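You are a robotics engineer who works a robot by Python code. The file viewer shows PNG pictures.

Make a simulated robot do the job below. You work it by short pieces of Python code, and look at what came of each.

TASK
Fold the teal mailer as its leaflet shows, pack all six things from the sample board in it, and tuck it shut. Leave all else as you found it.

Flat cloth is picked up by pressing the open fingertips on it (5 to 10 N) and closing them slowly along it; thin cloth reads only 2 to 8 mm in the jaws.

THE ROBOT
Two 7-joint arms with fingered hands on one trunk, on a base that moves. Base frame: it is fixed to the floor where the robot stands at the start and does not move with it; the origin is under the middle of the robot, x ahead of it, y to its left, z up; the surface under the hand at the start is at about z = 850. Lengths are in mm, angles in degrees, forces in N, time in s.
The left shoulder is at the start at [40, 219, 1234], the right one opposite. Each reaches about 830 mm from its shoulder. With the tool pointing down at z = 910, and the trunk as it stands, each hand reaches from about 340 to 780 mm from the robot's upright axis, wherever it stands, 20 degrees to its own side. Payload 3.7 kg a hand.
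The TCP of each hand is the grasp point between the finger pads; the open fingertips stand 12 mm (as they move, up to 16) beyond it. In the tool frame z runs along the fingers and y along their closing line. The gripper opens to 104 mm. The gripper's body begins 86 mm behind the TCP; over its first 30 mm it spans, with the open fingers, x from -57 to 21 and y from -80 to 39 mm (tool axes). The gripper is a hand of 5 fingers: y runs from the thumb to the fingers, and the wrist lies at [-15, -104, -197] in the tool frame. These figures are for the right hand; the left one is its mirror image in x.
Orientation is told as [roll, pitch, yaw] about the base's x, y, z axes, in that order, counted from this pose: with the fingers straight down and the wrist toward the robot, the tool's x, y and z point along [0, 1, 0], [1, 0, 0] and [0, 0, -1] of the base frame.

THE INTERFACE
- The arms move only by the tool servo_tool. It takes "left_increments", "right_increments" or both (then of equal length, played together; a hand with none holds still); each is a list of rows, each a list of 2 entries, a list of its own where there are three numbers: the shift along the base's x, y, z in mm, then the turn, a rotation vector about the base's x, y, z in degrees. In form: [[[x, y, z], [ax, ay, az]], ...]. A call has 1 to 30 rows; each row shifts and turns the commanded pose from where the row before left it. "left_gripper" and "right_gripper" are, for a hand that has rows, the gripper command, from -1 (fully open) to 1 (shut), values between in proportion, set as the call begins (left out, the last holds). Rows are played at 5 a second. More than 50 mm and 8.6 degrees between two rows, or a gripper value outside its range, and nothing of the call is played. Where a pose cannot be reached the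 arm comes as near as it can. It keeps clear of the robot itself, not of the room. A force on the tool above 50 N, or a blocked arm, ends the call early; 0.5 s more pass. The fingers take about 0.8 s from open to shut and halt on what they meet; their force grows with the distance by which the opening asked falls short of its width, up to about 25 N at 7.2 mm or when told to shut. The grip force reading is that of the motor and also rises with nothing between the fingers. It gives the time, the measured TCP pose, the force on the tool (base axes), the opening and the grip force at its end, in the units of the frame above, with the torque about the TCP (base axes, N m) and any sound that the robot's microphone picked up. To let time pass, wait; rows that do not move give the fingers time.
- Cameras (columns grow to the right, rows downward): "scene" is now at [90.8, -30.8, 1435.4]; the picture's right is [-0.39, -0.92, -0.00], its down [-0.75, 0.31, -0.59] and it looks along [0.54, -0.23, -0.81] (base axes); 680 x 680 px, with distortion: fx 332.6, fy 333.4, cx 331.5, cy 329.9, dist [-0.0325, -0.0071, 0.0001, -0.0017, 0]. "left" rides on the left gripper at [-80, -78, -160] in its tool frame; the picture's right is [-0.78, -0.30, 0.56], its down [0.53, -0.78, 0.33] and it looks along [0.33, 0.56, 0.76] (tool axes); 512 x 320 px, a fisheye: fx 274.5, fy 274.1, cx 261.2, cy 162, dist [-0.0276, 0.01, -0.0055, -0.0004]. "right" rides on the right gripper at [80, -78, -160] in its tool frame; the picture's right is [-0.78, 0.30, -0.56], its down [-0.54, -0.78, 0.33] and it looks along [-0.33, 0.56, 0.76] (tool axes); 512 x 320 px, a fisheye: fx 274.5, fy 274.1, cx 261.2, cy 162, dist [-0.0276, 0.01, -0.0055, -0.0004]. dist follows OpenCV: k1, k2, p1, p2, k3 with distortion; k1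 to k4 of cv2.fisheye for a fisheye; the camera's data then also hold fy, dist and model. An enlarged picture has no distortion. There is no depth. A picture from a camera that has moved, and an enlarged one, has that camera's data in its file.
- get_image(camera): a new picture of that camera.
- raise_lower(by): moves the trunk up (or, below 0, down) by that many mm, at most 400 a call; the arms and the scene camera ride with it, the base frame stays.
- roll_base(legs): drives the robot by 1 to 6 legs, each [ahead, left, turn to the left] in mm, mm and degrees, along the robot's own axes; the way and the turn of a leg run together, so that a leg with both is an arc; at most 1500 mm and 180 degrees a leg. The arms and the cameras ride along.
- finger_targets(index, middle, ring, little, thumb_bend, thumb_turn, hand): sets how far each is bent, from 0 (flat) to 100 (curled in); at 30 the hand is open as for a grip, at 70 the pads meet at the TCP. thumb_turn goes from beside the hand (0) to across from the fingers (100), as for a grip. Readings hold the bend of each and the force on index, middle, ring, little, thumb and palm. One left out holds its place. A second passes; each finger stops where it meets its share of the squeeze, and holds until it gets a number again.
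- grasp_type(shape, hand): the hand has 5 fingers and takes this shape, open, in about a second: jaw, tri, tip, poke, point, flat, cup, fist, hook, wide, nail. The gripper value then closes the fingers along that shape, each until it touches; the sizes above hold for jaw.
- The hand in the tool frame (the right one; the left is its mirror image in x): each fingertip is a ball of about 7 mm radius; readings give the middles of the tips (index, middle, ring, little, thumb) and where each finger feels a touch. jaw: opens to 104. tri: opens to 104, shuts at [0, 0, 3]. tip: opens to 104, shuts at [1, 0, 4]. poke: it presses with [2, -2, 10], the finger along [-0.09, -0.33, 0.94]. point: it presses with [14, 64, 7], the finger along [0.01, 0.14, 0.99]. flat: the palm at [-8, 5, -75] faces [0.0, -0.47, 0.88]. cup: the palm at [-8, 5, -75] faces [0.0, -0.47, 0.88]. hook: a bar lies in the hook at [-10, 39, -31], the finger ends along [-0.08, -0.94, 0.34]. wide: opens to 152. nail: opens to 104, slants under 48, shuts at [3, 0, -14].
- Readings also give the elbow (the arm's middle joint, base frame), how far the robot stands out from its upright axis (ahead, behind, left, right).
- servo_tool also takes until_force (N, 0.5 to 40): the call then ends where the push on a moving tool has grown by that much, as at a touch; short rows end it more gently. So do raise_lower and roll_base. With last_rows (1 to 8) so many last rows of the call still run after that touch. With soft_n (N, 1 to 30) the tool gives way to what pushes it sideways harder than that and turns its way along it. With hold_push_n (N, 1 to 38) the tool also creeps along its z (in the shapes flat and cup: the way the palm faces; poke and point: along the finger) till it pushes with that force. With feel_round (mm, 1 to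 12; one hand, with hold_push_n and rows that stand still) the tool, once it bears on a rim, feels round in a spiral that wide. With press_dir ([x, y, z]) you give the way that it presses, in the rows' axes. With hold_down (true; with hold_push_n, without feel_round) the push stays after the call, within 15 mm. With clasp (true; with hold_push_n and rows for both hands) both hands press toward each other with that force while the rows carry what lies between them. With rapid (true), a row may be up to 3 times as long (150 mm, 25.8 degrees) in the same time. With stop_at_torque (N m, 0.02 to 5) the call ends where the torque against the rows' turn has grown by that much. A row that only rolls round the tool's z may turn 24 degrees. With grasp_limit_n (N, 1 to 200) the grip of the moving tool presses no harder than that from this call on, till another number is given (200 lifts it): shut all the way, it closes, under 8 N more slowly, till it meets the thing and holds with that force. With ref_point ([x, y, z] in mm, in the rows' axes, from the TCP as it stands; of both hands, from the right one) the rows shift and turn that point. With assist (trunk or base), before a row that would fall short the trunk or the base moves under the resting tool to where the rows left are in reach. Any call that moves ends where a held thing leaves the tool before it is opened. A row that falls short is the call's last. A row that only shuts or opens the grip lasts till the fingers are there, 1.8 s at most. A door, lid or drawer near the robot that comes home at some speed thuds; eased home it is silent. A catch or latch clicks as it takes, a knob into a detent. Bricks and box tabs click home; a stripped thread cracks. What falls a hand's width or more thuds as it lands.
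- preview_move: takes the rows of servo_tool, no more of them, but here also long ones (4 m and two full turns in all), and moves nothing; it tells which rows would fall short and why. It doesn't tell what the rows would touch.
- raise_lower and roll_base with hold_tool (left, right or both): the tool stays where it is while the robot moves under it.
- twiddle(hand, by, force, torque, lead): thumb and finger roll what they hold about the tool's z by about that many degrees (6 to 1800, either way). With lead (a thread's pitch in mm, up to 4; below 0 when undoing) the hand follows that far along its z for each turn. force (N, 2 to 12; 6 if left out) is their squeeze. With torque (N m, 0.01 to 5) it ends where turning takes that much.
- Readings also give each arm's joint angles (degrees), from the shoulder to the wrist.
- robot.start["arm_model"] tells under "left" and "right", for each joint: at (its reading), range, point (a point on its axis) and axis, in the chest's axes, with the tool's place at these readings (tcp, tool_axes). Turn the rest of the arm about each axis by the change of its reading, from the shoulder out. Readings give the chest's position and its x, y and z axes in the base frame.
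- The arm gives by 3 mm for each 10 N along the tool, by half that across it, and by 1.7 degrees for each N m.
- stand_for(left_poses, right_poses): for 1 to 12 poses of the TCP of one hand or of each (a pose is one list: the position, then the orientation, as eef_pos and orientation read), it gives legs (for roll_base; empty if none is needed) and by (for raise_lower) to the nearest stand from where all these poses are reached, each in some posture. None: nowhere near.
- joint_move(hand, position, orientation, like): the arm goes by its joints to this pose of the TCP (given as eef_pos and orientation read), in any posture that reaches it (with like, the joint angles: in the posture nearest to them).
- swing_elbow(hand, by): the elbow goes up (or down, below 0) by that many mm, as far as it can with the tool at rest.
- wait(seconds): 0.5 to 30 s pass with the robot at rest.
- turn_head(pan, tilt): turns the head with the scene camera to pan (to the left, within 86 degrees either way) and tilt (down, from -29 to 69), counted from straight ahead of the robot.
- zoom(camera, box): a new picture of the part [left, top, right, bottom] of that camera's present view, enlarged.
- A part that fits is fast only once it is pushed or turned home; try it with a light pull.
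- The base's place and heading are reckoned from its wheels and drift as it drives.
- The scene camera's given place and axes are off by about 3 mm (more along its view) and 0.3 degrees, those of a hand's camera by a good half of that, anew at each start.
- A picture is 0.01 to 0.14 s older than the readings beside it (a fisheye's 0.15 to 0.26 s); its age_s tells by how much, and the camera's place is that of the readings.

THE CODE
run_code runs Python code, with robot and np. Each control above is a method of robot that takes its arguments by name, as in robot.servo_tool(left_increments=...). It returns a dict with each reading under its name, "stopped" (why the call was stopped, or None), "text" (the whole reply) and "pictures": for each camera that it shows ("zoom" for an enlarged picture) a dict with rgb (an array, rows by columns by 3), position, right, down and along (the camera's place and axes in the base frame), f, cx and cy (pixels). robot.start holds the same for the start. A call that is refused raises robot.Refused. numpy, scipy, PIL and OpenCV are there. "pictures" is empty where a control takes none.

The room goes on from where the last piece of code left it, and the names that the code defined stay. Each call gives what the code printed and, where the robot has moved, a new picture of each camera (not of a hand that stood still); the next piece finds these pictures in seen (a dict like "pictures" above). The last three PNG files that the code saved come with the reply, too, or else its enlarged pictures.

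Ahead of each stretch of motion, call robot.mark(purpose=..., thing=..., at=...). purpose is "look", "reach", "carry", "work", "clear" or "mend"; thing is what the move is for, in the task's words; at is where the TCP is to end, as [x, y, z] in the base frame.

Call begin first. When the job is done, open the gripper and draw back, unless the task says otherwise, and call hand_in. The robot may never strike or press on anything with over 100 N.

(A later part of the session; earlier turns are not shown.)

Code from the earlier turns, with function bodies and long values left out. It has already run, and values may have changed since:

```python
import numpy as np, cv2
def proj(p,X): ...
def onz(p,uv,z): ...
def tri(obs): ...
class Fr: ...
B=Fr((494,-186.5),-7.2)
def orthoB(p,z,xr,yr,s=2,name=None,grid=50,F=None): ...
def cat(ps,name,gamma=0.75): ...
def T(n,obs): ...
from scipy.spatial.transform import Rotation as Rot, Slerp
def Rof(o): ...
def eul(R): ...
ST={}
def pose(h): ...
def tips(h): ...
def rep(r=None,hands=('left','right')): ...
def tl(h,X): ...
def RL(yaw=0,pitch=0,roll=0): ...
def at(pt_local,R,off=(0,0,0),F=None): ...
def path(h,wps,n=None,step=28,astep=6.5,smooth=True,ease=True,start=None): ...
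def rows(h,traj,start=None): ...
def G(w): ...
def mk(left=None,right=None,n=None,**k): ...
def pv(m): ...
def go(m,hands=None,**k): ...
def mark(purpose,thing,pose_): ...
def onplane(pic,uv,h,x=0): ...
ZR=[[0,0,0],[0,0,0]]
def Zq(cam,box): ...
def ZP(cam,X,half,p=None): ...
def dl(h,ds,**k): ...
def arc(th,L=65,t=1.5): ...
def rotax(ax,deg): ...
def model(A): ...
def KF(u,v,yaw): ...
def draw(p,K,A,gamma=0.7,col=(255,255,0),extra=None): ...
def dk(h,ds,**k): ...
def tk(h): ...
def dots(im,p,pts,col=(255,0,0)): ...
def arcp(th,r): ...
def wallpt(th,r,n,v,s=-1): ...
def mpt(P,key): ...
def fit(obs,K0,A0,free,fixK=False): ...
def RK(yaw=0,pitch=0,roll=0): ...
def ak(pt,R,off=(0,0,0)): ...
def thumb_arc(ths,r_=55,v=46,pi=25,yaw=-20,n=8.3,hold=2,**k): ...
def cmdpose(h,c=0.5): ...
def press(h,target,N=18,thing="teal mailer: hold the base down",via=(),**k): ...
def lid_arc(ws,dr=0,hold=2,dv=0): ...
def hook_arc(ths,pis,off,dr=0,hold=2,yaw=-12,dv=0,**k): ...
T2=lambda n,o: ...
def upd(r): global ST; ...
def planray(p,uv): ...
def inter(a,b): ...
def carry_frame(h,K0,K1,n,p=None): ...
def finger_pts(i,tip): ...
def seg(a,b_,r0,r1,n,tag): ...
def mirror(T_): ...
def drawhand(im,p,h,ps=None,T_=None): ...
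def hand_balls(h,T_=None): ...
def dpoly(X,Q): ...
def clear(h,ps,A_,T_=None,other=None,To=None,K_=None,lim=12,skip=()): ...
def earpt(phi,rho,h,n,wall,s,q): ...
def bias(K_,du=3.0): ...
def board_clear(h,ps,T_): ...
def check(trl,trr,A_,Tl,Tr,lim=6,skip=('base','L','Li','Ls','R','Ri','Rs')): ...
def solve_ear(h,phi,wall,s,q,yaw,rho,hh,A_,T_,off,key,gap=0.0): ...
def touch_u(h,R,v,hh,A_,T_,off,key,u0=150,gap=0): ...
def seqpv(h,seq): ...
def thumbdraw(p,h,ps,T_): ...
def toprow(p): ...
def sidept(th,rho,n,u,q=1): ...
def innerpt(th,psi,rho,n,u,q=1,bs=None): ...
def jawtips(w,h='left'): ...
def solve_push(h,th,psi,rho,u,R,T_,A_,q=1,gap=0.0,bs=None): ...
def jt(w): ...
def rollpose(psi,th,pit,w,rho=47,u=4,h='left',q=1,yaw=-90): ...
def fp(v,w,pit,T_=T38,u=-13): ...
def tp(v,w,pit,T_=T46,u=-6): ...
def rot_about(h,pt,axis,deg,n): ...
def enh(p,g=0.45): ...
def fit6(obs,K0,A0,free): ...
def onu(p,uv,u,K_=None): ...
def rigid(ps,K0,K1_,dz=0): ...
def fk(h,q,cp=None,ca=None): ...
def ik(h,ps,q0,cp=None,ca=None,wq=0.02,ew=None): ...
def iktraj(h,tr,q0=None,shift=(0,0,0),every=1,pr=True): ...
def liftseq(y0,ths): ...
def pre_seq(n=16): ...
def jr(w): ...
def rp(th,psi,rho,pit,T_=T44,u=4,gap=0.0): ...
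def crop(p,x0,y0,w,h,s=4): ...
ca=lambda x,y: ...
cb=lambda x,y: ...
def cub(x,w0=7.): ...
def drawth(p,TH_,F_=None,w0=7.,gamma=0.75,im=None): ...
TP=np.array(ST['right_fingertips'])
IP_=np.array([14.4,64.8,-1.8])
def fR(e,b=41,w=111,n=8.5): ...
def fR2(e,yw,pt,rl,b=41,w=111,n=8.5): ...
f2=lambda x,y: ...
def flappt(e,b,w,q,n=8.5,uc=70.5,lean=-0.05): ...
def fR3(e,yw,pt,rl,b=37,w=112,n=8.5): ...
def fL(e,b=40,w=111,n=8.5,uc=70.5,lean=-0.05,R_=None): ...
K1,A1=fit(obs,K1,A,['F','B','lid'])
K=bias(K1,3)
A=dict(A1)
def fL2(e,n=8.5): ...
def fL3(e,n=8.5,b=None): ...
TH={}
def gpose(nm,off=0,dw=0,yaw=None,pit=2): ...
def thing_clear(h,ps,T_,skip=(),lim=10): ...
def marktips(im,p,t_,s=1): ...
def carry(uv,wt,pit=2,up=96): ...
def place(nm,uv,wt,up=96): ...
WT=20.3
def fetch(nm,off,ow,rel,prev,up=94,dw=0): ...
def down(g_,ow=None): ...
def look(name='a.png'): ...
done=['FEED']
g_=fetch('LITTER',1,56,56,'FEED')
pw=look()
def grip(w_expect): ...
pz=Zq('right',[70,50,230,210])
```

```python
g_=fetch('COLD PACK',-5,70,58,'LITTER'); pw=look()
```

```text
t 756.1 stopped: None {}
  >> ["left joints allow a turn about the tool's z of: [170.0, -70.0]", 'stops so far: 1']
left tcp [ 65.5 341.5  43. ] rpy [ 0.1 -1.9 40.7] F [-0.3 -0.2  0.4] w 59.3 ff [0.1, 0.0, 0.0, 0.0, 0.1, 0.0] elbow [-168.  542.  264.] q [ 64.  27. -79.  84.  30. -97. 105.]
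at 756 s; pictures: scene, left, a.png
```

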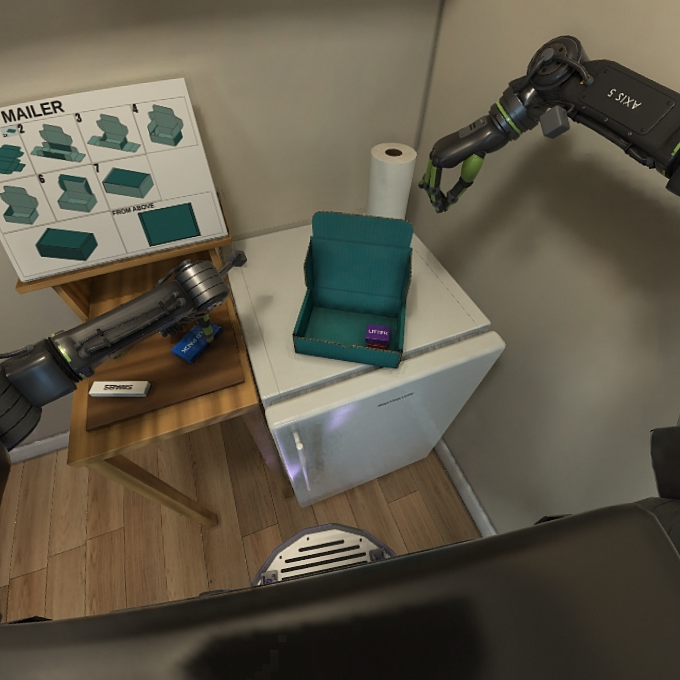

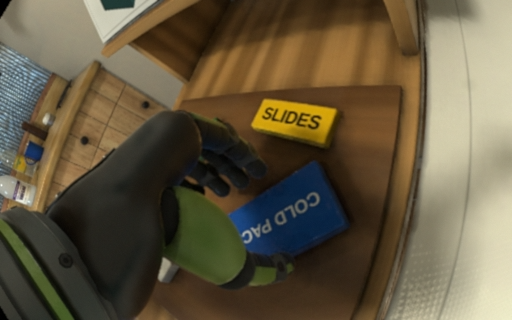

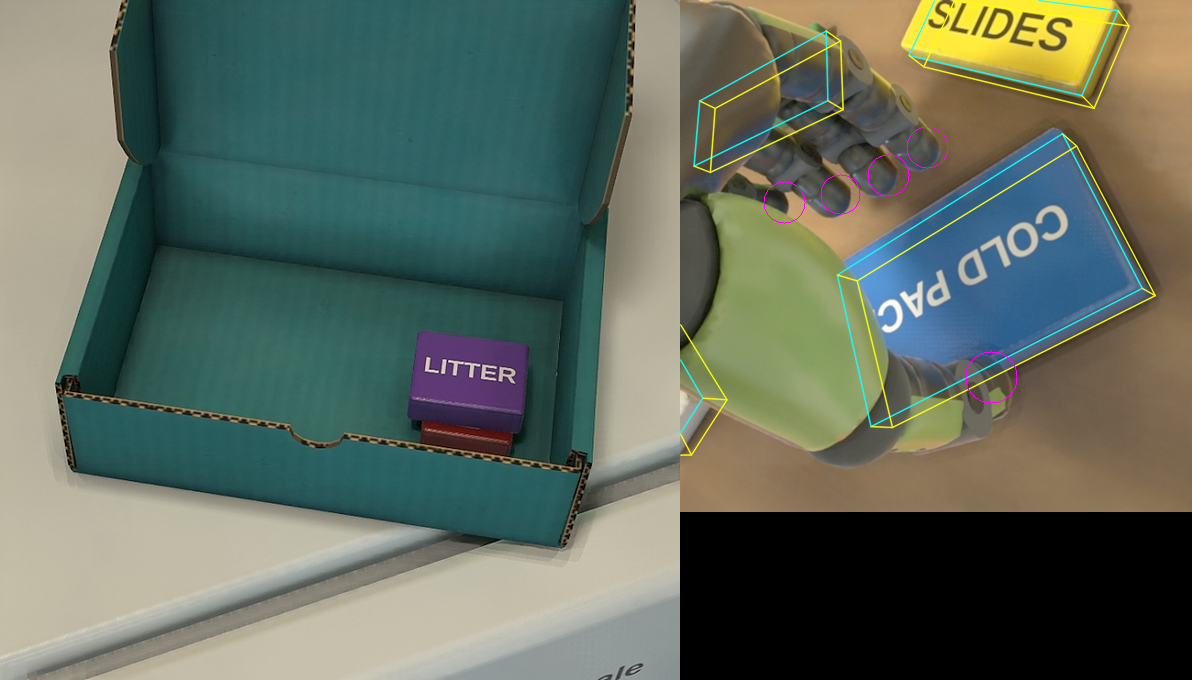

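```python
down(g_,70)
def chk(uv,wt,up=98):
    trl=path('left',carry(uv,wt,up=up),step=32); bad=False
    for p_ in trl:
        c=clear('left',p_,A,None,lim=5,skip=('base',)); c.pop('table',None)
        if c: print('!',np.round(K.l(p_[0])),c); bad=bad or min(v[-1] for v in c.values())<1
    return not bad
if grip(52) and chk((-3,25),16):
    r=place('COLD PACK',(-3,25),16,up=98); done.append('COLD PACK')
pz=Zq('right',[70,50,230,210]); cat([pz],'a.png',0.7)
```

```text
t 758.1 stopped: stopped in row 6 (left hand): the force on the tool changed by as much as was asked; the commanded pose now lies on the row's line, as far along as the tool got {}
  >> ["left joints allow a turn about the tool's z of: [160.0, -70.0]", 'stops so far: 1', "stopped in row 6 (left hand): the force on the tool changed by as much as was asked; the commanded pose now lies on the row's line, as far along as the tool got"]
left tcp [ 62.3 343.3  21.4] rpy [ 0.1 -1.9 40.7] F [-0.2 -0.1 -0.5] w 71.9 ff [0.0, 0.0, 0.0, 0.1, 0.1, 0.1] elbow [-175.  541.  252.] q [ 62.  27. -79.  82.  28. -95. 106.]
[[98.2, 366.2, 18.7], [87.6, 378.8, 18.7], [29.2, 315.0, 17.4]]
t 759.9 stopped: None {}
  >> ["left joints allow a turn about the tool's z of: [160.0, -70.0]", 'stops so far: 1']
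left tcp [ 63.2 343.5  24.7] rpy [ 0.1 -1.9 40.7] F [-0.5 -0.5 -0.2] w 48.6 ff [5.4, 3.5, 1.3, 0.1, 9.9, 0.1] elbow [-172.  541.  254.] q [ 62.  27. -79.  82.  28. -96. 106.]
[[-6.3, 24.8, 4.1], [10.9, 23.9, 4.4], [26.0, 24.4, 2.8], None, [0.3, -30.7, 2.8]]
t 764.9 stopped: None {}
  >> ["left joints allow a turn about the tool's z of: [80.0, -60.0]", 'stops so far: 1']
left tcp [-27.   47.7  21.3] rpy [ -0.2  -2.1 -31.4] F [-0.6  0.1 -0.3] w 48.2 ff [5.5, 3.6, 0.7, 0.1, 9.7, 0.0] elbow [-166.  410.  253.] q [ 65.   3. -88.  75.  32. -62.  62.]
t 765.9 stopped: stopped in row 3 (left hand): the force on the tool changed by as much as was asked; the commanded pose now lies on the row's line, as far along as the tool got {}
  >> ["left joints allow a turn about the tool's z of: [90.0, -60.0]", 'stops so far: 1', "stopped in row 3 (left hand): the force on the tool changed by as much as was asked; the commanded pose now lies on the row's line, as far along as the tool got"]
left tcp [-25.5  47.7  18.9] rpy [ -0.   -2.  -31.7] F [ 0.4  0.3 -0.6] w 48.5 ff [5.3, 3.8, 1.2, 0.1, 10.1, 0.1] elbow [-170.  410.  253.] q [ 65.   3. -88.  75.  32. -62.  62.]
left K index [29.  19.  16.1] thumb [-37.2  24.7  14.5] F [ 0.1  0.5 -0.6]
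at 766 s; pictures: scene, left, a.png
```

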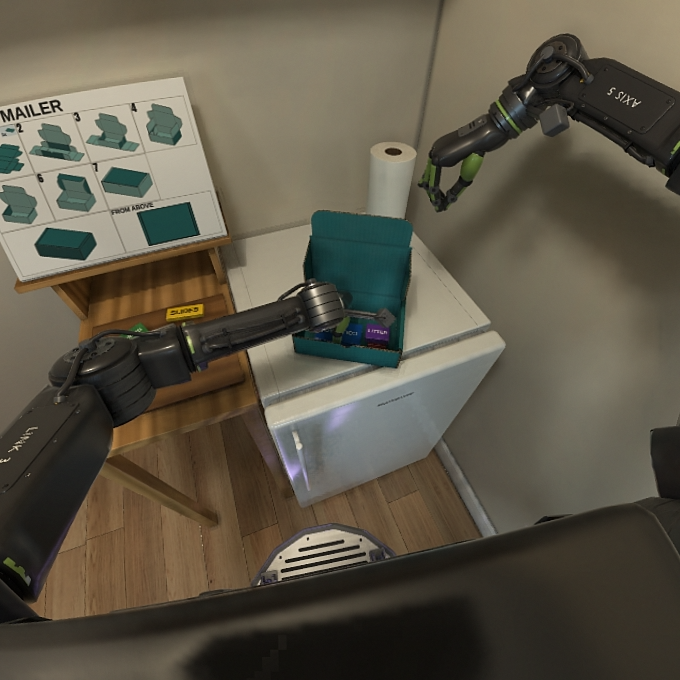

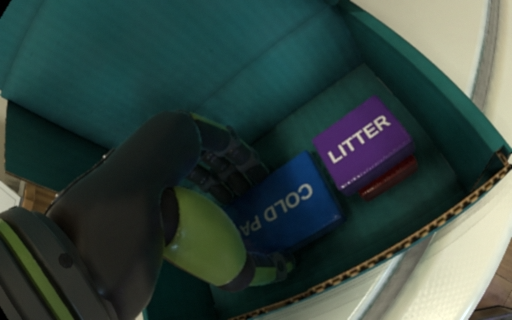

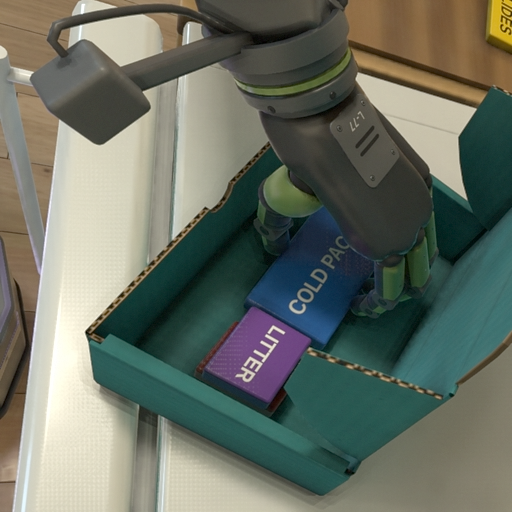

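```python
g_=fetch('FEATHERS',-5,54,62,'COLD PACK'); pw=look()
```

```text
t 772.4 stopped: None {}
  >> ["left joints allow a turn about the tool's z of: [120.0, -80.0]", 'stops so far: 1']
left tcp [114.7 486.   44.8] rpy [-0.2 -2.1 27.7] F [0.2 0.5 0.1] w 62.1 ff [0.0, 0.1, 0.0, 0.0, 0.1, 0.1] elbow [-209.  643.  288.] q [ 63.  48. -76.  84.  34. -73.  83.]
at 772 s; pictures: scene, left, a.png
```

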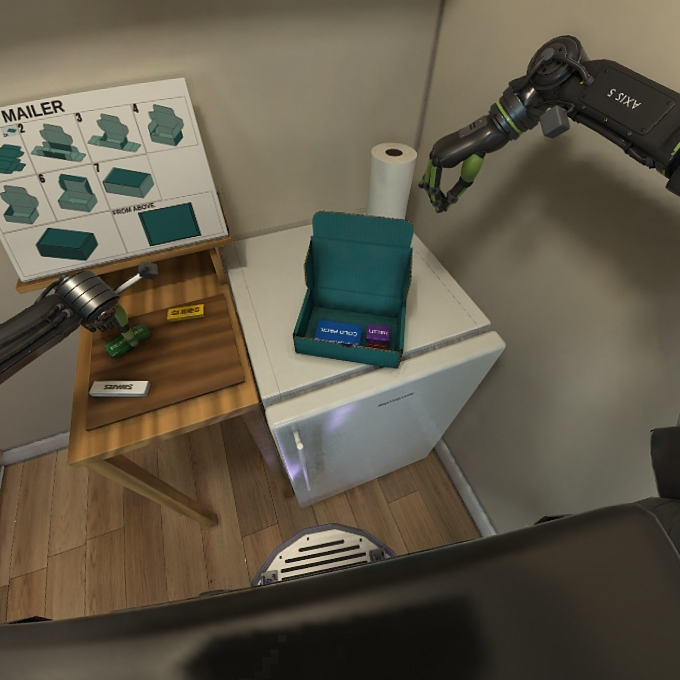

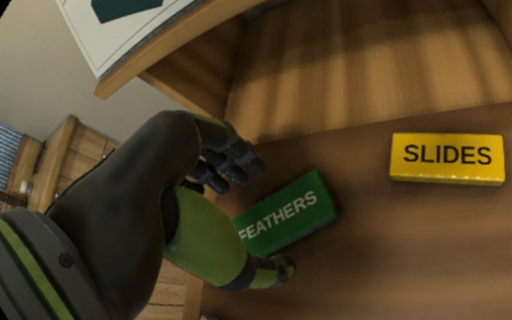

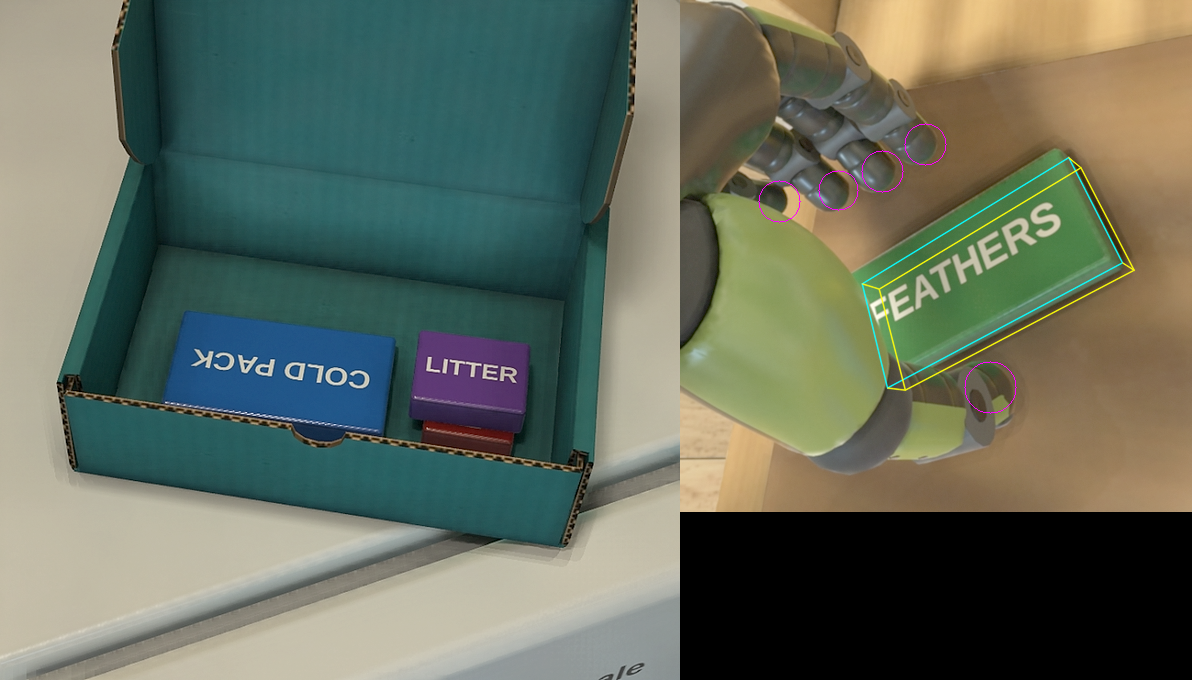

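```python
def down2(g_,ow=None,dz=-0.8):
    p0,Ra=pose('left'); e_=g_[0]+[0,0,dz]
    tr=[(p0+(e_-p0)*s,g_[1]) for s in(0.22,0.45,0.66,0.83,0.94,1.0)]
    r=go({'left_increments':rows('left',tr)},until_force=7,**({} if ow is None else {'left_gripper':G(ow)})); print(np.round(B.l(tips('left')),1)[[0,1,4]].tolist())
down2(g_,54)
```

```text
t 774.0 stopped: None {}
  >> ["left joints allow a turn about the tool's z of: [110.0, -80.0]", 'stops so far: 1']
left tcp [116.7 485.4  20.7] rpy [ 0.2 -1.7 27.6] F [0.5 0.8 1.2] w 54.2 ff [0.1, 0.0, 0.1, 0.1, 2.3, 0.0] elbow [-207.  634.  278.] q [ 61.  46. -77.  80.  32. -71.  83.]
[[149.1, 495.9, 18.3], [142.0, 510.8, 17.6], [86.0, 468.6, 16.5]]
at 774 s; pictures: scene, left
```

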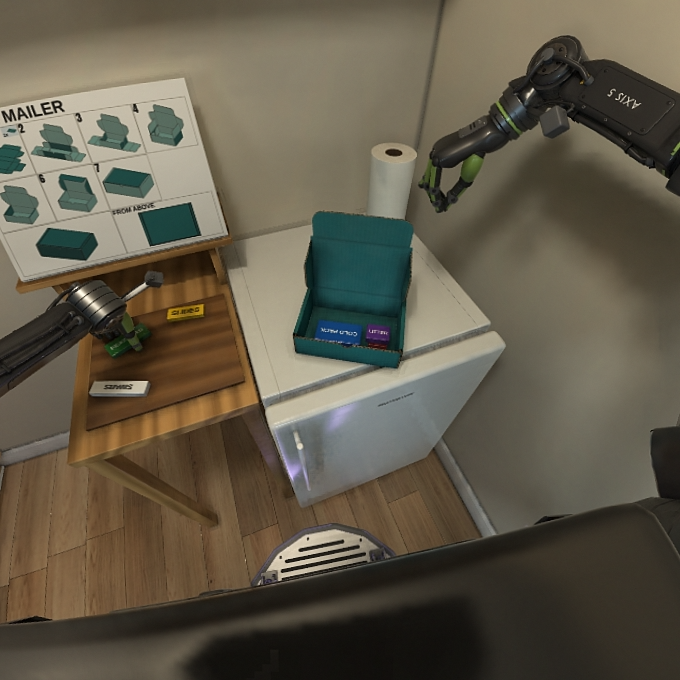

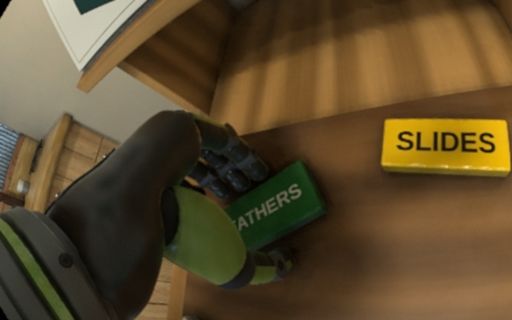

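```python
if grip(35) and chk((-3,25),28,98):
    print(ST['left_fingertips'])
    r=place('FEATHERS',(-3,25),28.5,up=98); done.append('FEATHERS')
pz=Zq('right',[70,50,230,210]); cat([pz],'a.png',0.7)
```

```text
t 775.9 stopped: None {}
  >> ["left joints allow a turn about the tool's z of: [110.0, -80.0]", 'stops so far: 1']
left tcp [116.5 485.   20.7] rpy [ 0.2 -1.6 27.5] F [-0.1 -0.1  3.7] w 31.4 ff [5.3, 3.9, 1.2, 0.0, 14.4, 0.0] elbow [-205.  633.  278.] q [ 61.  46. -77.  80.  33. -70.  83.]
[[-6.4, 15.9, 3.6], [11.0, 15.6, 4.4], [27.7, 14.0, 1.2], None, [-1.6, -26.5, 5.9]]
[[-4.7, 21.7, 3.8], [12.3, 20.0, 4.5], [28.2, 19.7, -0.5], [42.3, 16.4, -12.1], [-0.1, -30.7, 3.1]]
t 781.8 stopped: None {}
  >> ["left joints allow a turn about the tool's z of: [90.0, -60.0]", 'stops so far: 1']
left tcp [-26.2  49.9  32.4] rpy [  0.1  -2.5 -31.5] F [-0.7 -1.   0.7] w 29.8 ff [5.3, 4.2, 1.1, 0.0, 10.6, 0.0] elbow [-167.  412.  257.] q [ 66.   4. -87.  77.  31. -64.  62.]
t 782.9 stopped: stopped in row 3 (left hand): the force on the tool changed by as much as was asked; the commanded pose now lies on the row's line, as far along as the tool got {}
  >> ["left joints allow a turn about the tool's z of: [90.0, -60.0]", 'stops so far: 1', "stopped in row 3 (left hand): the force on the tool changed by as much as was asked; the commanded pose now lies on the row's line, as far along as the tool got"]
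left tcp [-26.3  48.9  32.3] rpy [  0.1  -2.5 -31.5] F [ 0.  -0.2 -0.3] w 29.8 ff [5.4, 4.3, 1.1, 0.1, 10.7, 0.1] elbow [-170.  413.  254.] q [ 65.   4. -86.  77.  31. -64.  61.]
left K index [18.9 20.1 28.9] thumb [-32.3  25.8  27.4] F [ 0.1 -0.2 -0.3]
at 783 s; pictures: scene, left, a.png
```

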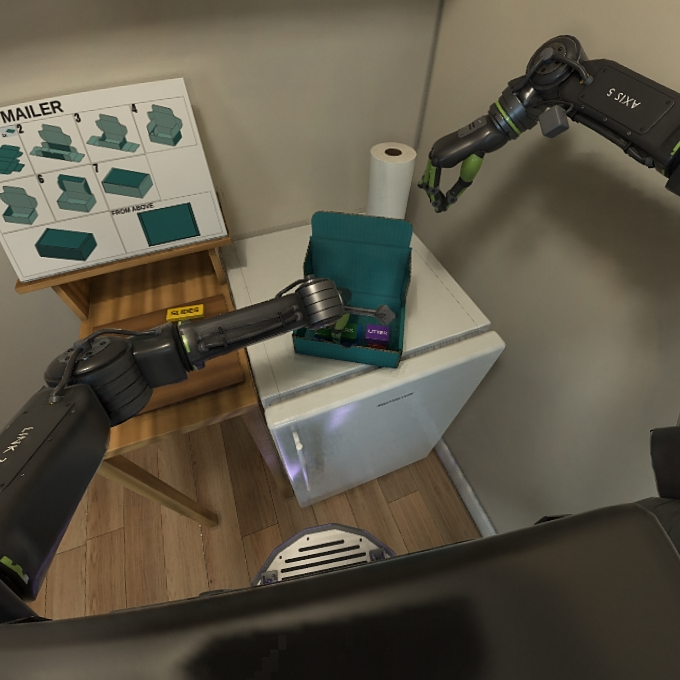

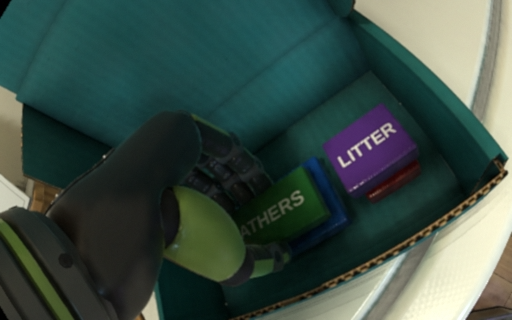

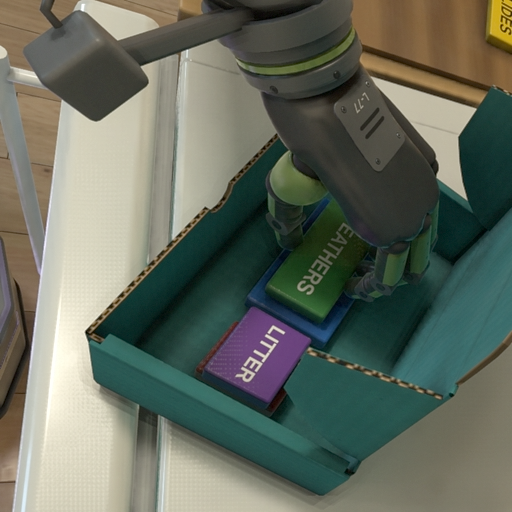

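```python
def fetch(nm,off,ow,rel,prev,up=94,dw=0,hov=(-10,-12,48),h2=22):
    g_=gpose(nm,off,dw=WT-18.3+dw); p0,Ra=pose('left'); k0=K.l(p0); kg=K.l(g_[0]); sl=Slerp([0,1],Rot.from_matrix([Ra,g_[1]]))
    wl=[ak((k0[0]-2,k0[1],max(k0[2]+18,60)),Ra),ak((k0[0]-12,k0[1]+3,up-4),Ra),ak((-48,max(k0[1]+12,40) if k0[1]>0 else 30,up+2),Ra),ak((min(kg[0]*0.4-45,-58),150,up+4),sl(0.25).as_matrix()),(g_[0]+B.R@np.array(hov,float),g_[1]),(g_[0]+[0,0,h2],g_[1])]
    trl=[(p0+[0,0,0.5],Ra),(p0+[0,0,1],Ra)]+path('left',wl,step=34); bad=False
    for p_ in trl[2:]:
        c=clear('left',p_,A,jt(max(ow,rel)),lim=3,skip=('base',)); c.pop('table',None); c.update(thing_clear('left',p_,jt(max(ow,rel)),skip=done,lim=3))
        if c: print('!',np.round(K.l(p_[0])),c); bad=bad or min(v[-1] for v in c.values())<3
    if bad: return None
    mark("reach",nm,g_)
    r=go({'left_increments':rows('left',trl)},left_gripper=G(rel))
    return g_
g_=fetch('SLIDES',-5,46,46,'FEATHERS',hov=(-28,-14,42),h2=19,dw=0.7)
if g_ is not None: pw=look()
```

```text
! [-22. 368.  52.] {'SHELF': ('ring1', 18)}
! [-14. 379.  40.] {'SHELF': ('ring1', 12)}
t 788.8 stopped: None {}
  >> ["left joints allow a turn about the tool's z of: [70.0, -80.0]", 'stops so far: 1']
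left tcp [150.  356.4  38.2] rpy [ 0.  -2.  -8.9] F [-0.   0.2  0.1] w 44.8 ff [0.0, 0.0, 0.1, 0.0, 0.0, 0.0] elbow [-178.  585.  283.] q [ 66.  36. -78.  71.  44. -52.  48.]
at 789 s; pictures: scene, left, a.png
```

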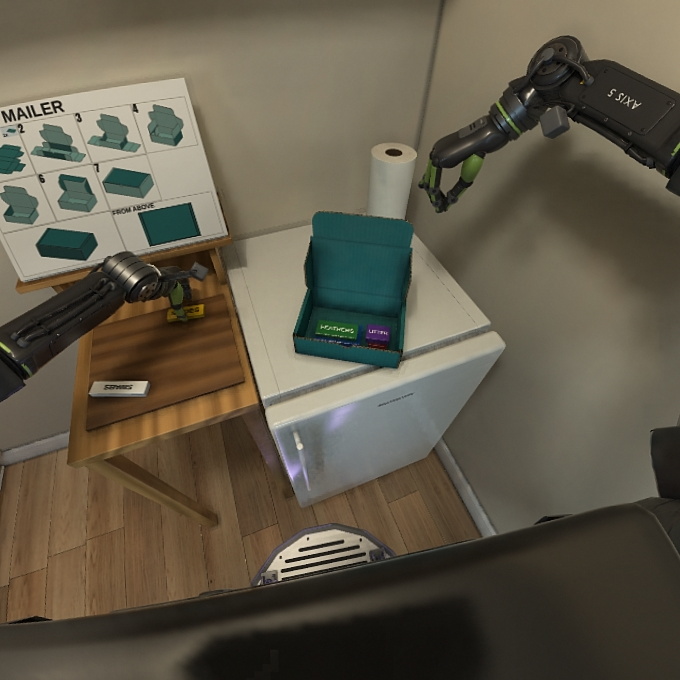

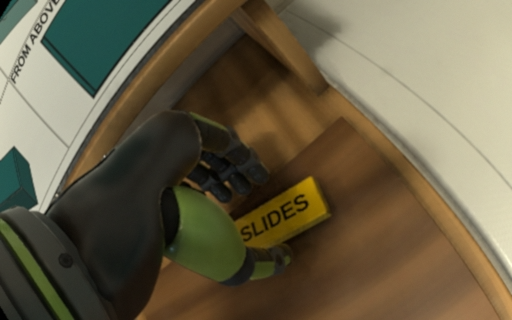

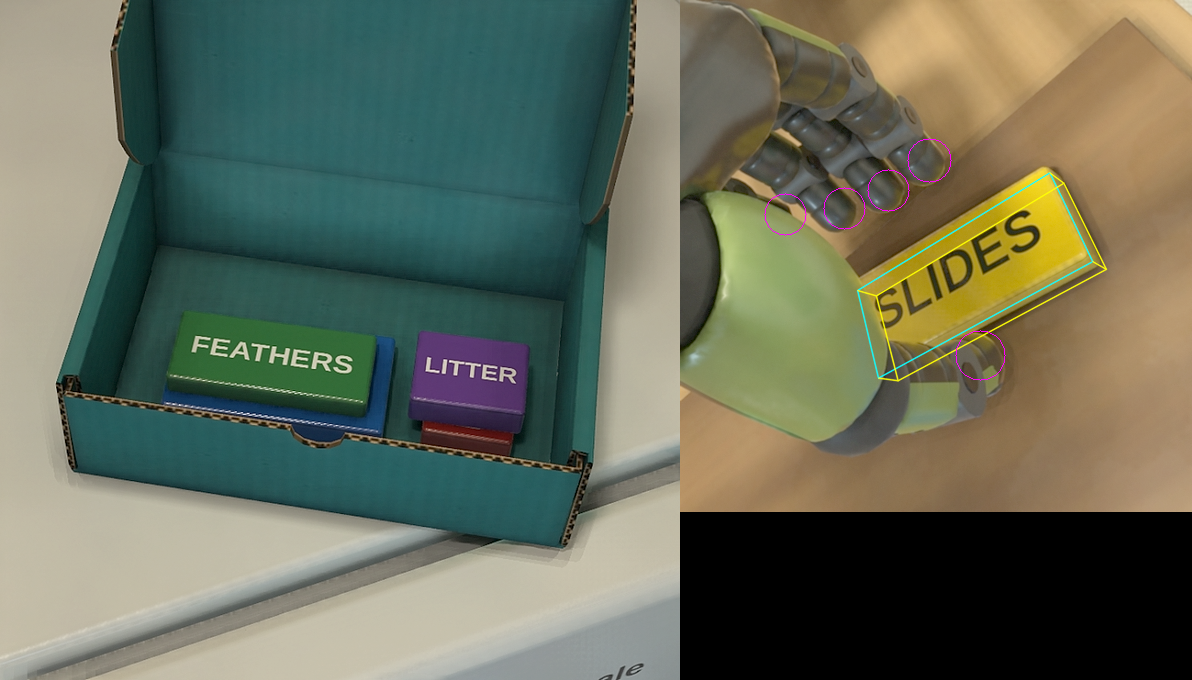

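```python
Kb=bias(K,-3); c_=np.array([Kb.l(onz(pw,uv,B.o[2]+24.5)) for uv in((182,311),(375,335),(367,399),(168,375))]); print(np.round(c_,1).tolist(),np.round(c_.mean(0),1))
LIFT=np.array([-14.,-2,24])
def carry(uv,wt,pit=2,up=96):
    p0,Ra=pose('left'); Rb=RK(0,pit); end=ak((uv[0],uv[1],wt),Rb)
    w0=(p0+[0,0,8],Ra); w1=(p0+B.R@LIFT,Ra); k0=K.l(p0); sl=Slerp([0,1],Rot.from_matrix([Ra,Rb]))
    mid=ak((min(k0[0]*0.4-45,-62),165,up+4),sl(0.8).as_matrix())
    w2=ak((-44,max(uv[1]+14,40),up+2),Rb); w3=ak((uv[0]-8,uv[1]+2,up-8),Rb); w4=ak((uv[0],uv[1],wt+18),Rb)
    return [w0,w1,mid,w2,w3,w4,end]
down2(g_,dz=-0.8)
uvp=(float(c_.mean(0)[0]+1),float(c_.mean(0)[1]-5))
if grip(28) and chk(uvp,40,98):
    print(ST['left_fingertips'])
    r=place('SLIDES',uvp,39.5,up=98); done.append('SLIDES')
pz=Zq('right',[70,50,230,210]); cat([pz],'a.png',0.7)
```

```text
[[11.5, 75.0, 24.5], [13.9, -13.4, 24.5], [-22.3, -14.9, 24.5], [-25.5, 73.4, 24.5]] [-5.6 30.  24.5]
t 790.7 stopped: None {}
  >> ["left joints allow a turn about the tool's z of: [70.0, -80.0]", 'stops so far: 1']
left tcp [147.8 357.1  21.2] rpy [ 0.1 -1.9 -8.9] F [-1.   0.4  2. ] w 46.4 ff [0.0, 0.0, 0.0, 0.1, 1.3, 0.0] elbow [-181.  580.  274.] q [ 64.  35. -78.  70.  43. -50.  49.]
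[[176.6, 346.1, 18.8], [178.8, 363.8, 18.4], [116.4, 362.4, 16.6]]
t 792.2 stopped: None {}
  >> ["left joints allow a turn about the tool's z of: [70.0, -80.0]", 'stops so far: 1']
left tcp [147.7 357.2  21.3] rpy [ 0.2 -1.9 -8.9] F [-0.   0.2  1.5] w 25.3 ff [5.7, 3.1, 2.5, 0.0, 11.7, 0.0] elbow [-181.  580.  274.] q [ 64.  35. -78.  70.  42. -50.  49.]
[[-6.5, 14.5, 3.9], [11.2, 13.1, 4.4], [27.0, 11.3, 1.1], None, [-1.6, -18.2, 4.2]]
! [-18. 377.  37.] {'SHELF': ('palm', 18)}
[[-5.9, 18.7, 3.2], [11.1, 18.1, 4.3], [27.6, 16.2, 0.5], [42.7, 14.5, -12.0], [-0.8, -22.9, 2.6]]
t 797.0 stopped: None {}
  >> ["left joints allow a turn about the tool's z of: [90.0, -60.0]", 'stops so far: 1']
left tcp [-30.4  51.8  45.2] rpy [ -0.4  -2.1 -31.6] F [ 0.1 -0.6 -0.4] w 24.1 ff [5.6, 3.2, 2.6, 0.0, 11.3, 0.0] elbow [-165.  415.  260.] q [ 66.   5. -85.  79.  32. -66.  61.]
t 798.3 stopped: stopped in row 4 (left hand): the force on the tool changed by as much as was asked; the commanded pose now lies on the row's line, as far along as the tool got {}
  >> ["left joints allow a turn about the tool's z of: [90.0, -60.0]", 'stops so far: 1', "stopped in row 4 (left hand): the force on the tool changed by as much as was asked; the commanded pose now lies on the row's line, as far along as the tool got"]
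left tcp [-29.9  50.3  43.1] rpy [ -0.4  -2.1 -31.5] F [-0.8 -0.  -0.1] w 24.2 ff [5.6, 3.1, 2.6, 0.0, 11.3, 0.0] elbow [-167.  415.  256.] q [ 66.   4. -85.  78.  32. -65.  61.]
left K index [11.9 20.1 39.8] thumb [-29.9  24.3  38.4] F [-0.7 -0.4 -0.1]
at 798 s; pictures: scene, left, a.png
```

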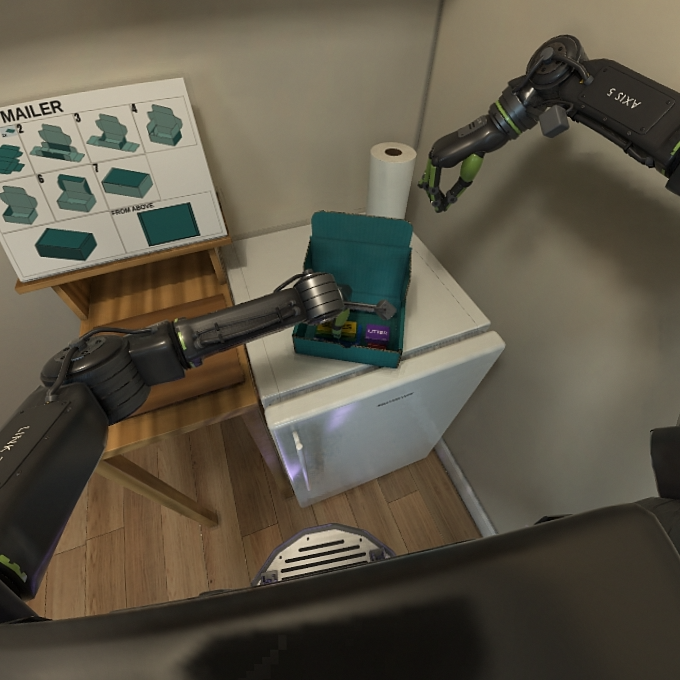

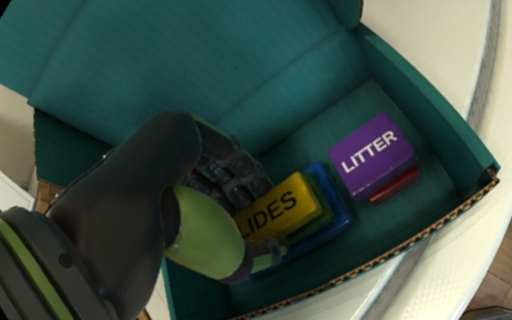

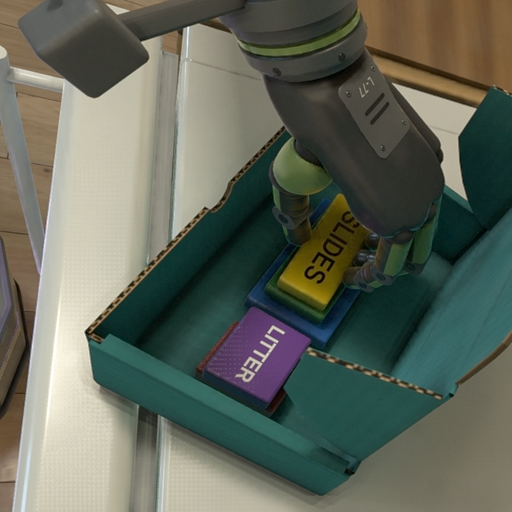

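```python
g_=fetch('SWABS',-5,42,42,'SLIDES',dw=0)
if g_ is not None: pw=look()
```

```text
t 804.9 stopped: None {}
  >> ["left joints allow a turn about the tool's z of: [10.0, -140.0]", 'stops so far: 1']
left tcp [ -5.6 500.2  43.8] rpy [ -0.1  -2.  -19.9] F [-0.8 -0.1  0. ] w 41.1 ff [0.0, 0.0, 0.0, 0.0, 0.0, 0.1] elbow [-310.  742.  333.] q [ 57.  75. -80. 109.  47. -40.  43.]
at 805 s; pictures: scene, left, a.png
```

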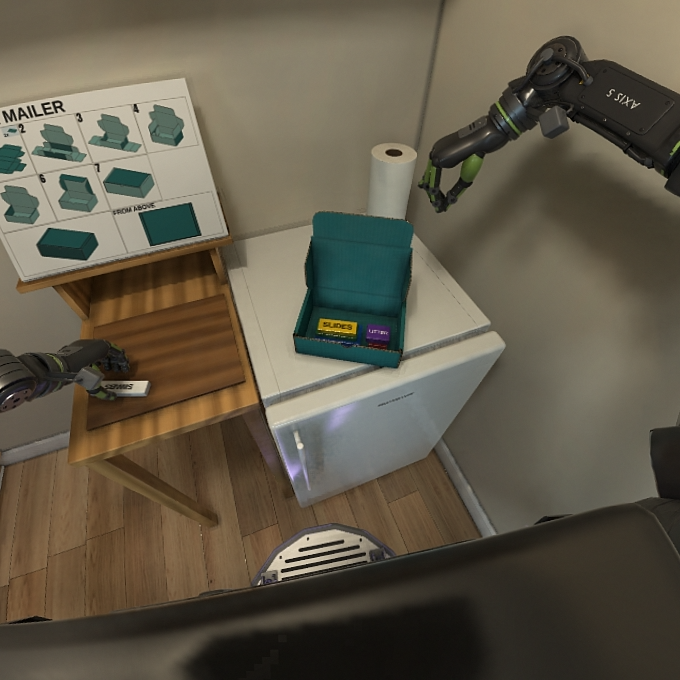

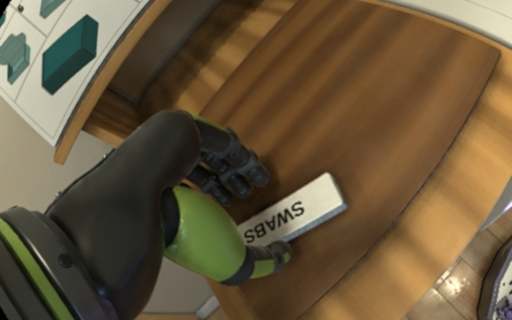

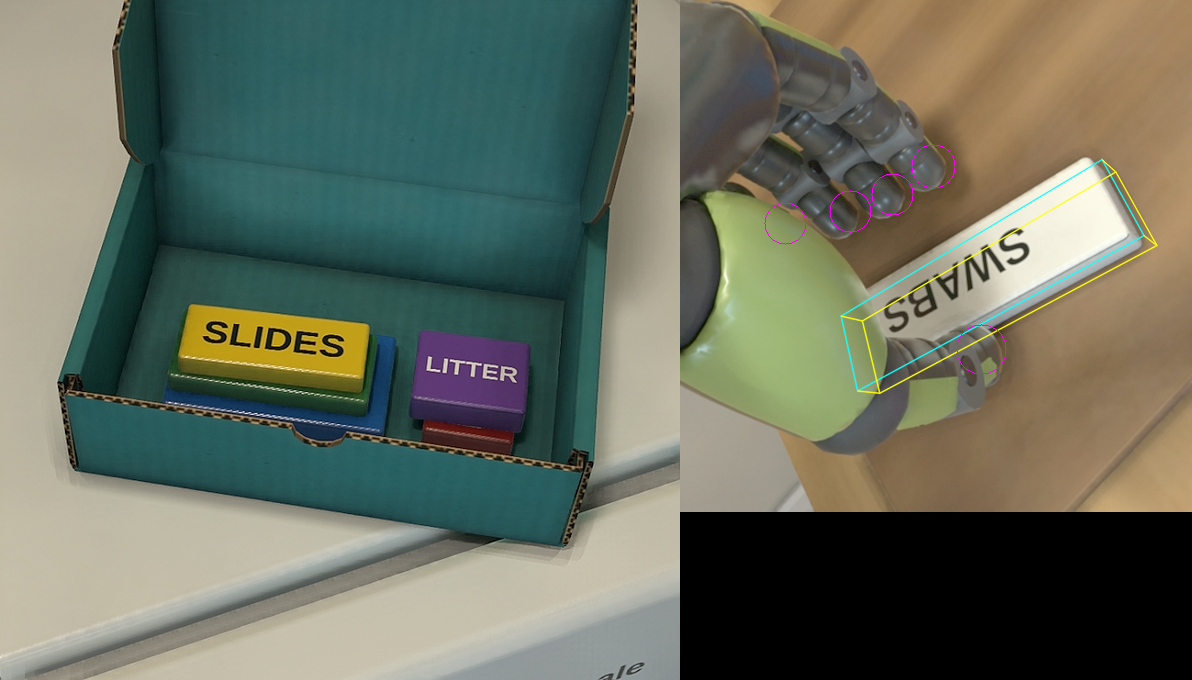

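```python
c_=np.array([Kb.l(onz(pw,uv,B.o[2]+36)) for uv in((187,305),(369,323),(363,376),(178,358))]); print(np.round(c_,1).tolist(),np.round(c_.mean(0),1))
LIFT=np.array([0,-3,30.])
down2(g_,dz=-0.8)
if grip(24):
    T_=np.array(ST['left_fingertips']); ymid=(T_[:2,1].mean()+T_[4,1])/2; uvp=(float(c_.mean(0)[0]-ymid),float(c_.mean(0)[1]-6.5)); print(ymid,uvp)
    if chk(uvp,52,100):
        r=place('SWABS',uvp,51.5,up=100); done.append('SWABS')
pz=Zq('right',[70,50,230,210]); cat([pz],'a.png',0.7)
```

```text
[[5.7, 71.7, 36.0], [10.5, -10.0, 36.0], [-19.4, -11.6, 36.0], [-24.6, 69.3, 36.0]] [-6.9 29.8 36. ]
t 806.5 stopped: None {}
  >> ["left joints allow a turn about the tool's z of: [10.0, -150.0]", 'stops so far: 1']
left tcp [ -8.  500.8  21.8] rpy [ -0.3  -1.9 -20. ] F [-0.2 -0.6  3.5] w 40.8 ff [0.1, 0.1, 0.0, 0.0, 3.7, 0.1] elbow [-309.  740.  325.] q [ 54.  73. -81. 107.  44. -37.  45.]
[[16.4, 485.8, 19.3], [22.1, 501.9, 18.9], [-36.0, 510.8, 17.8]]
t 808.0 stopped: None {}
  >> ["left joints allow a turn about the tool's z of: [10.0, -150.0]", 'stops so far: 1']
left tcp [ -8.6 501.   21.6] rpy [ -0.3  -1.8 -20. ] F [-1.4  1.5  5.5] w 19.9 ff [5.7, 1.9, 2.2, 0.0, 15.2, 0.0] elbow [-310.  740.  326.] q [ 54.  73. -81. 107.  44. -37.  45.]
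[[-6.8, 10.1, 4.1], [10.7, 9.9, 4.3], [27.7, 10.4, 0.5], None, [-1.4, -21.1, 6.9]]
-3.825000000000001 (-3.1247771986802713, 23.349754561459065)
t 813.4 stopped: None {}
  >> ["left joints allow a turn about the tool's z of: [90.0, -60.0]", 'stops so far: 1']
left tcp [-28.2  47.4  54.1] rpy [  0.3  -2.1 -31.2] F [ 0.7 -0.8  2.6] w 18.7 ff [7.0, 2.8, 2.0, 0.0, 11.5, 0.1] elbow [-166.  407.  257.] q [ 66.   4. -84.  78.  33. -67.  60.]
t 814.4 stopped: stopped in row 2 (left hand): the force on the tool changed by as much as was asked; the commanded pose now lies on the row's line, as far along as the tool got {}
  >> ["left joints allow a turn about the tool's z of: [90.0, -60.0]", 'stops so far: 1', "stopped in row 2 (left hand): the force on the tool changed by as much as was asked; the commanded pose now lies on the row's line, as far along as the tool got"]
left tcp [-27.7  47.   54.5] rpy [  0.3  -2.1 -31.2] F [-0.8  0.3  0.9] w 18.3 ff [6.8, 2.6, 1.9, 0.1, 11.7, 0.0] elbow [-167.  409.  263.] q [ 66.   3. -84.  78.  33. -67.  60.]
left K index [13.  17.7 50.8] thumb [-23.8  22.4  49.2] F [-0.9 -0.2  0.9]
at 814 s; pictures: scene, left, a.png
```

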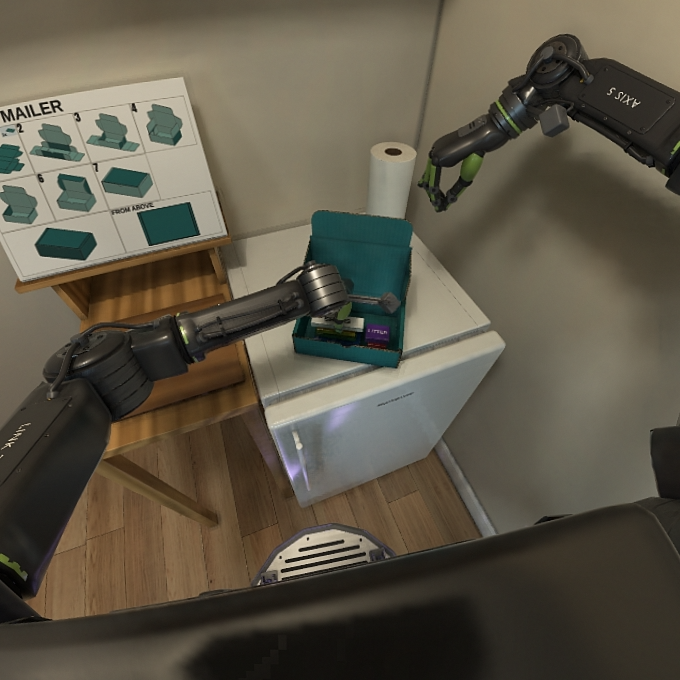

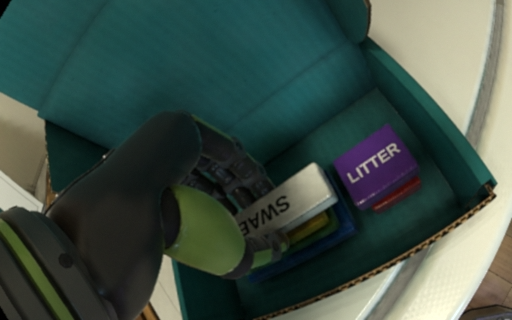

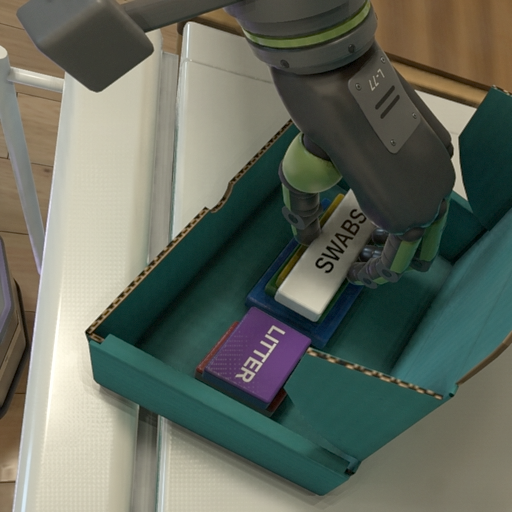

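```python
pw=Zq('scene',[270,190,470,390])
obs=[(pw,uv,k) for uv,k in []]
JS=np.array([[-6,7,4],[11,7,4],[27,8,0],[42,10,-12],[0,-8,3.]])
def tuckpt(al,t,rho,n,v,uh=69.0,wh=66.8):
    a=np.radians(al); f=np.radians(al-t)
    return np.array([uh-134.3*np.cos(a)-rho*np.cos(f)+n*np.sin(f),v,wh+134.3*np.sin(a)+rho*np.sin(f)+n*np.cos(f)])
def lidpt(al,s,n,v,uh=69.0,wh=66.8):
    a=np.radians(al); return np.array([uh-s*np.cos(a)+n*np.sin(a),v,wh+s*np.sin(a)+n*np.cos(a)])
def Aat(al,t): return dict(A,B=90,lid=90-al,tuck=t)
RF=RK(0,78); FM=np.array([2.5,7,4.])
def fulc(a,gap=0): return ak(lidpt(90,a,-8.3-gap,-42),RF,FM)
RT=RK(90,0)
def tkR(t,rho=48,n=8.5,al=90): return ak(tuckpt(al,t,rho,n,-40),RT,IP_)
p0,Ra=pose('left'); k0=K.l(p0)
w_rel=[ak((k0[0]-3,k0[1],k0[2]+22),Ra),ak((-14,8,104),RK(0,16))]
tl1=[(p0+[0,0,0.5],Ra),(p0+[0,0,1],Ra)]+path('left',w_rel)
tl2=path('left',[ak((5,-25,150),RK(0,50)),fulc(118,22),fulc(118,7)],start=w_rel[-1])
tr2=path('right',[ak(tuckpt(90,0,75,18,-42),RT,IP_),tkR(0,48,14)],n=len(tl2))
check(tl1,None,A,jt(36),None,lim=8,skip=('base',)); check(tl2,tr2,A,JS,TP,lim=8,skip=('base',))
ql=iktraj('left',tl1+tl2,every=4); qr=iktraj('right',tr2,every=5)
sched=[(0,118),(7,118),(14,117),(22,115),(30,112),(39,108),(48,104),(57,100),(65,96)]
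for t,a in sched:
    print(t,clear('left',fulc(a),Aat(90,t),JS,other=tkR(t),To=TP,lim=9,skip=('base',)),clear('right',tkR(t),Aat(90,t),TP,other=False,lim=9,skip=('base',)))
iktraj('right',[tkR(t) for t in range(0,95,15)],q0=qr,every=2)
cat([draw(pw,K1,A)],'a.png',1)
```

```text
10 R [  99. -104.  260.] {'tuck': ('index3', 8)}
11 R [  98. -104.  255.] {'tuck': ('index3', 7)}
12 R [  98. -105.  251.] {'tuck': ('index3', 7)}
13 L [ 48. -44. 179.] {'lid': ('index3', 7)}
13 R [  97. -105.  247.] {'tuck': ('index3', 6)}
0 q [ 67.   3. -84.  77.  33. -67.  59.] err 0.0 elbow [-167.  406.  260.]
4 q [ 68.   6. -83.  87.  27. -70.  65.] err 0.0 elbow [-162.  421.  266.]
8 q [ 65.   7. -86.  95.   8. -71.  75.] err 0.0 elbow [-168.  428.  250.]
12 q [ 60.   6. -90.  96. -19. -70.  87.] err 0.0 elbow [-180.  423.  227.]
16 q [ 57.   2. -97.  85. -50. -71. 104.] err 0.0 elbow [-194.  402.  212.]
20 q [  57.   -5. -100.   68.  -63.  -72.  119.] err 0.0 elbow [-205.  365.  212.]
0 q [ 108.   45. -107.   59.  -46.   74.  119.] err 0.0 elbow [-353. -219.  453.]
5 q [ 108.   43. -107.   58.  -46.   73.  120.] err 0.0 elbow [-341. -211.  453.]
10 q [ 106.   44. -107.   60.  -46.   70.  120.] err 0.0 elbow [-343. -213.  447.]
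13 q [ 105.   44. -107.   61.  -46.   69.  120.] err 0.0 elbow [-344. -216.  442.]
0 {'lid': ('index3', 0), 'tuck': ('middle3', 9)} {'tuck': ('index3', 0)}
7 {'lid': ('index3', 0), 'tuck': ('middle3', 9)} {'tuck': ('index3', 0)}
14 {'lid': ('index3', 0)} {'tuck': ('index3', 0)}
22 {'lid': ('index3', 0)} {'tuck': ('index3', 0)}
30 {'lid': ('index3', 0)} {'tuck': ('index3', 0)}
39 {'lid': ('index3', 0)} {'tuck': ('index3', 0)}
48 {'lid': ('index3', 0)} {'tuck': ('index3', 0)}
57 {'lid': ('index3', 0), 'OTHER': ('middle1', 'index3', 23)} {'tuck': ('index3', 0)}
65 {'lid': ('index3', 0), 'OTHER': ('middle1', 'index3', 21)} {'tuck': ('index3', 0)}
0 q [ 106.   45. -107.   63.  -46.   68.  121.] err 0.0 elbow [-349. -219.  443.]
2 q [ 108.   49. -108.   73.  -48.   65.  125.] err 0.0 elbow [-368. -232.  445.]
4 q [ 108.   52. -110.   80.  -50.   61.  128.] err 0.0 elbow [-382. -241.  442.]
6 q [ 106.   54. -111.   84.  -52.   58.  129.] err 0.0 elbow [-388. -245.  434.]
at 814 s; pictures: a.png
```

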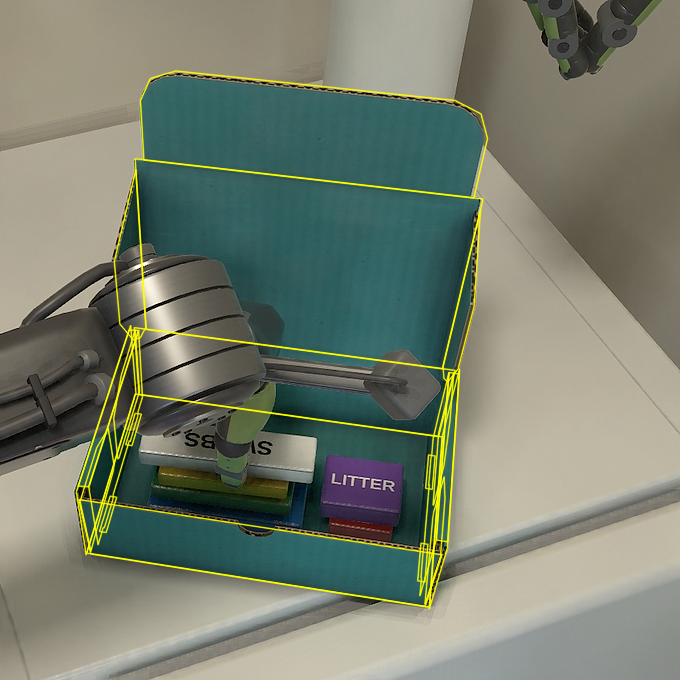

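```python
pz=Zq('right',[130,30,310,220]); cat([cv2.resize(draw(pz,K,A),None,fx=2,fy=2)],'a.png',1); print(A); print(np.round(model(A)['tuck'],1).tolist())
```

```text
{'F': 85, 'B': 89.5, 'lid': np.float64(0.7356299996072904), 'BR': 90, 'FR': 90, 'BL': 90, 'FL': 90, 'L': 90, 'Ls': 82, 'Li': 98, 'R': 90, 'Rs': 88, 'Ri': 92, 'DR': 87.5, 'DL': np.float64(89.52553192144208)}
[[68.7, -92.0, 201.9], [68.6, -92.0, 239.9], [68.5, -86.0, 253.9], [68.5, -72.0, 259.9], [68.5, 72.0, 259.9], [68.5, 86.0, 253.9], [68.6, 92.0, 239.9], [68.7, 92.0, 201.9]]
at 814 s; pictures: a.png
```

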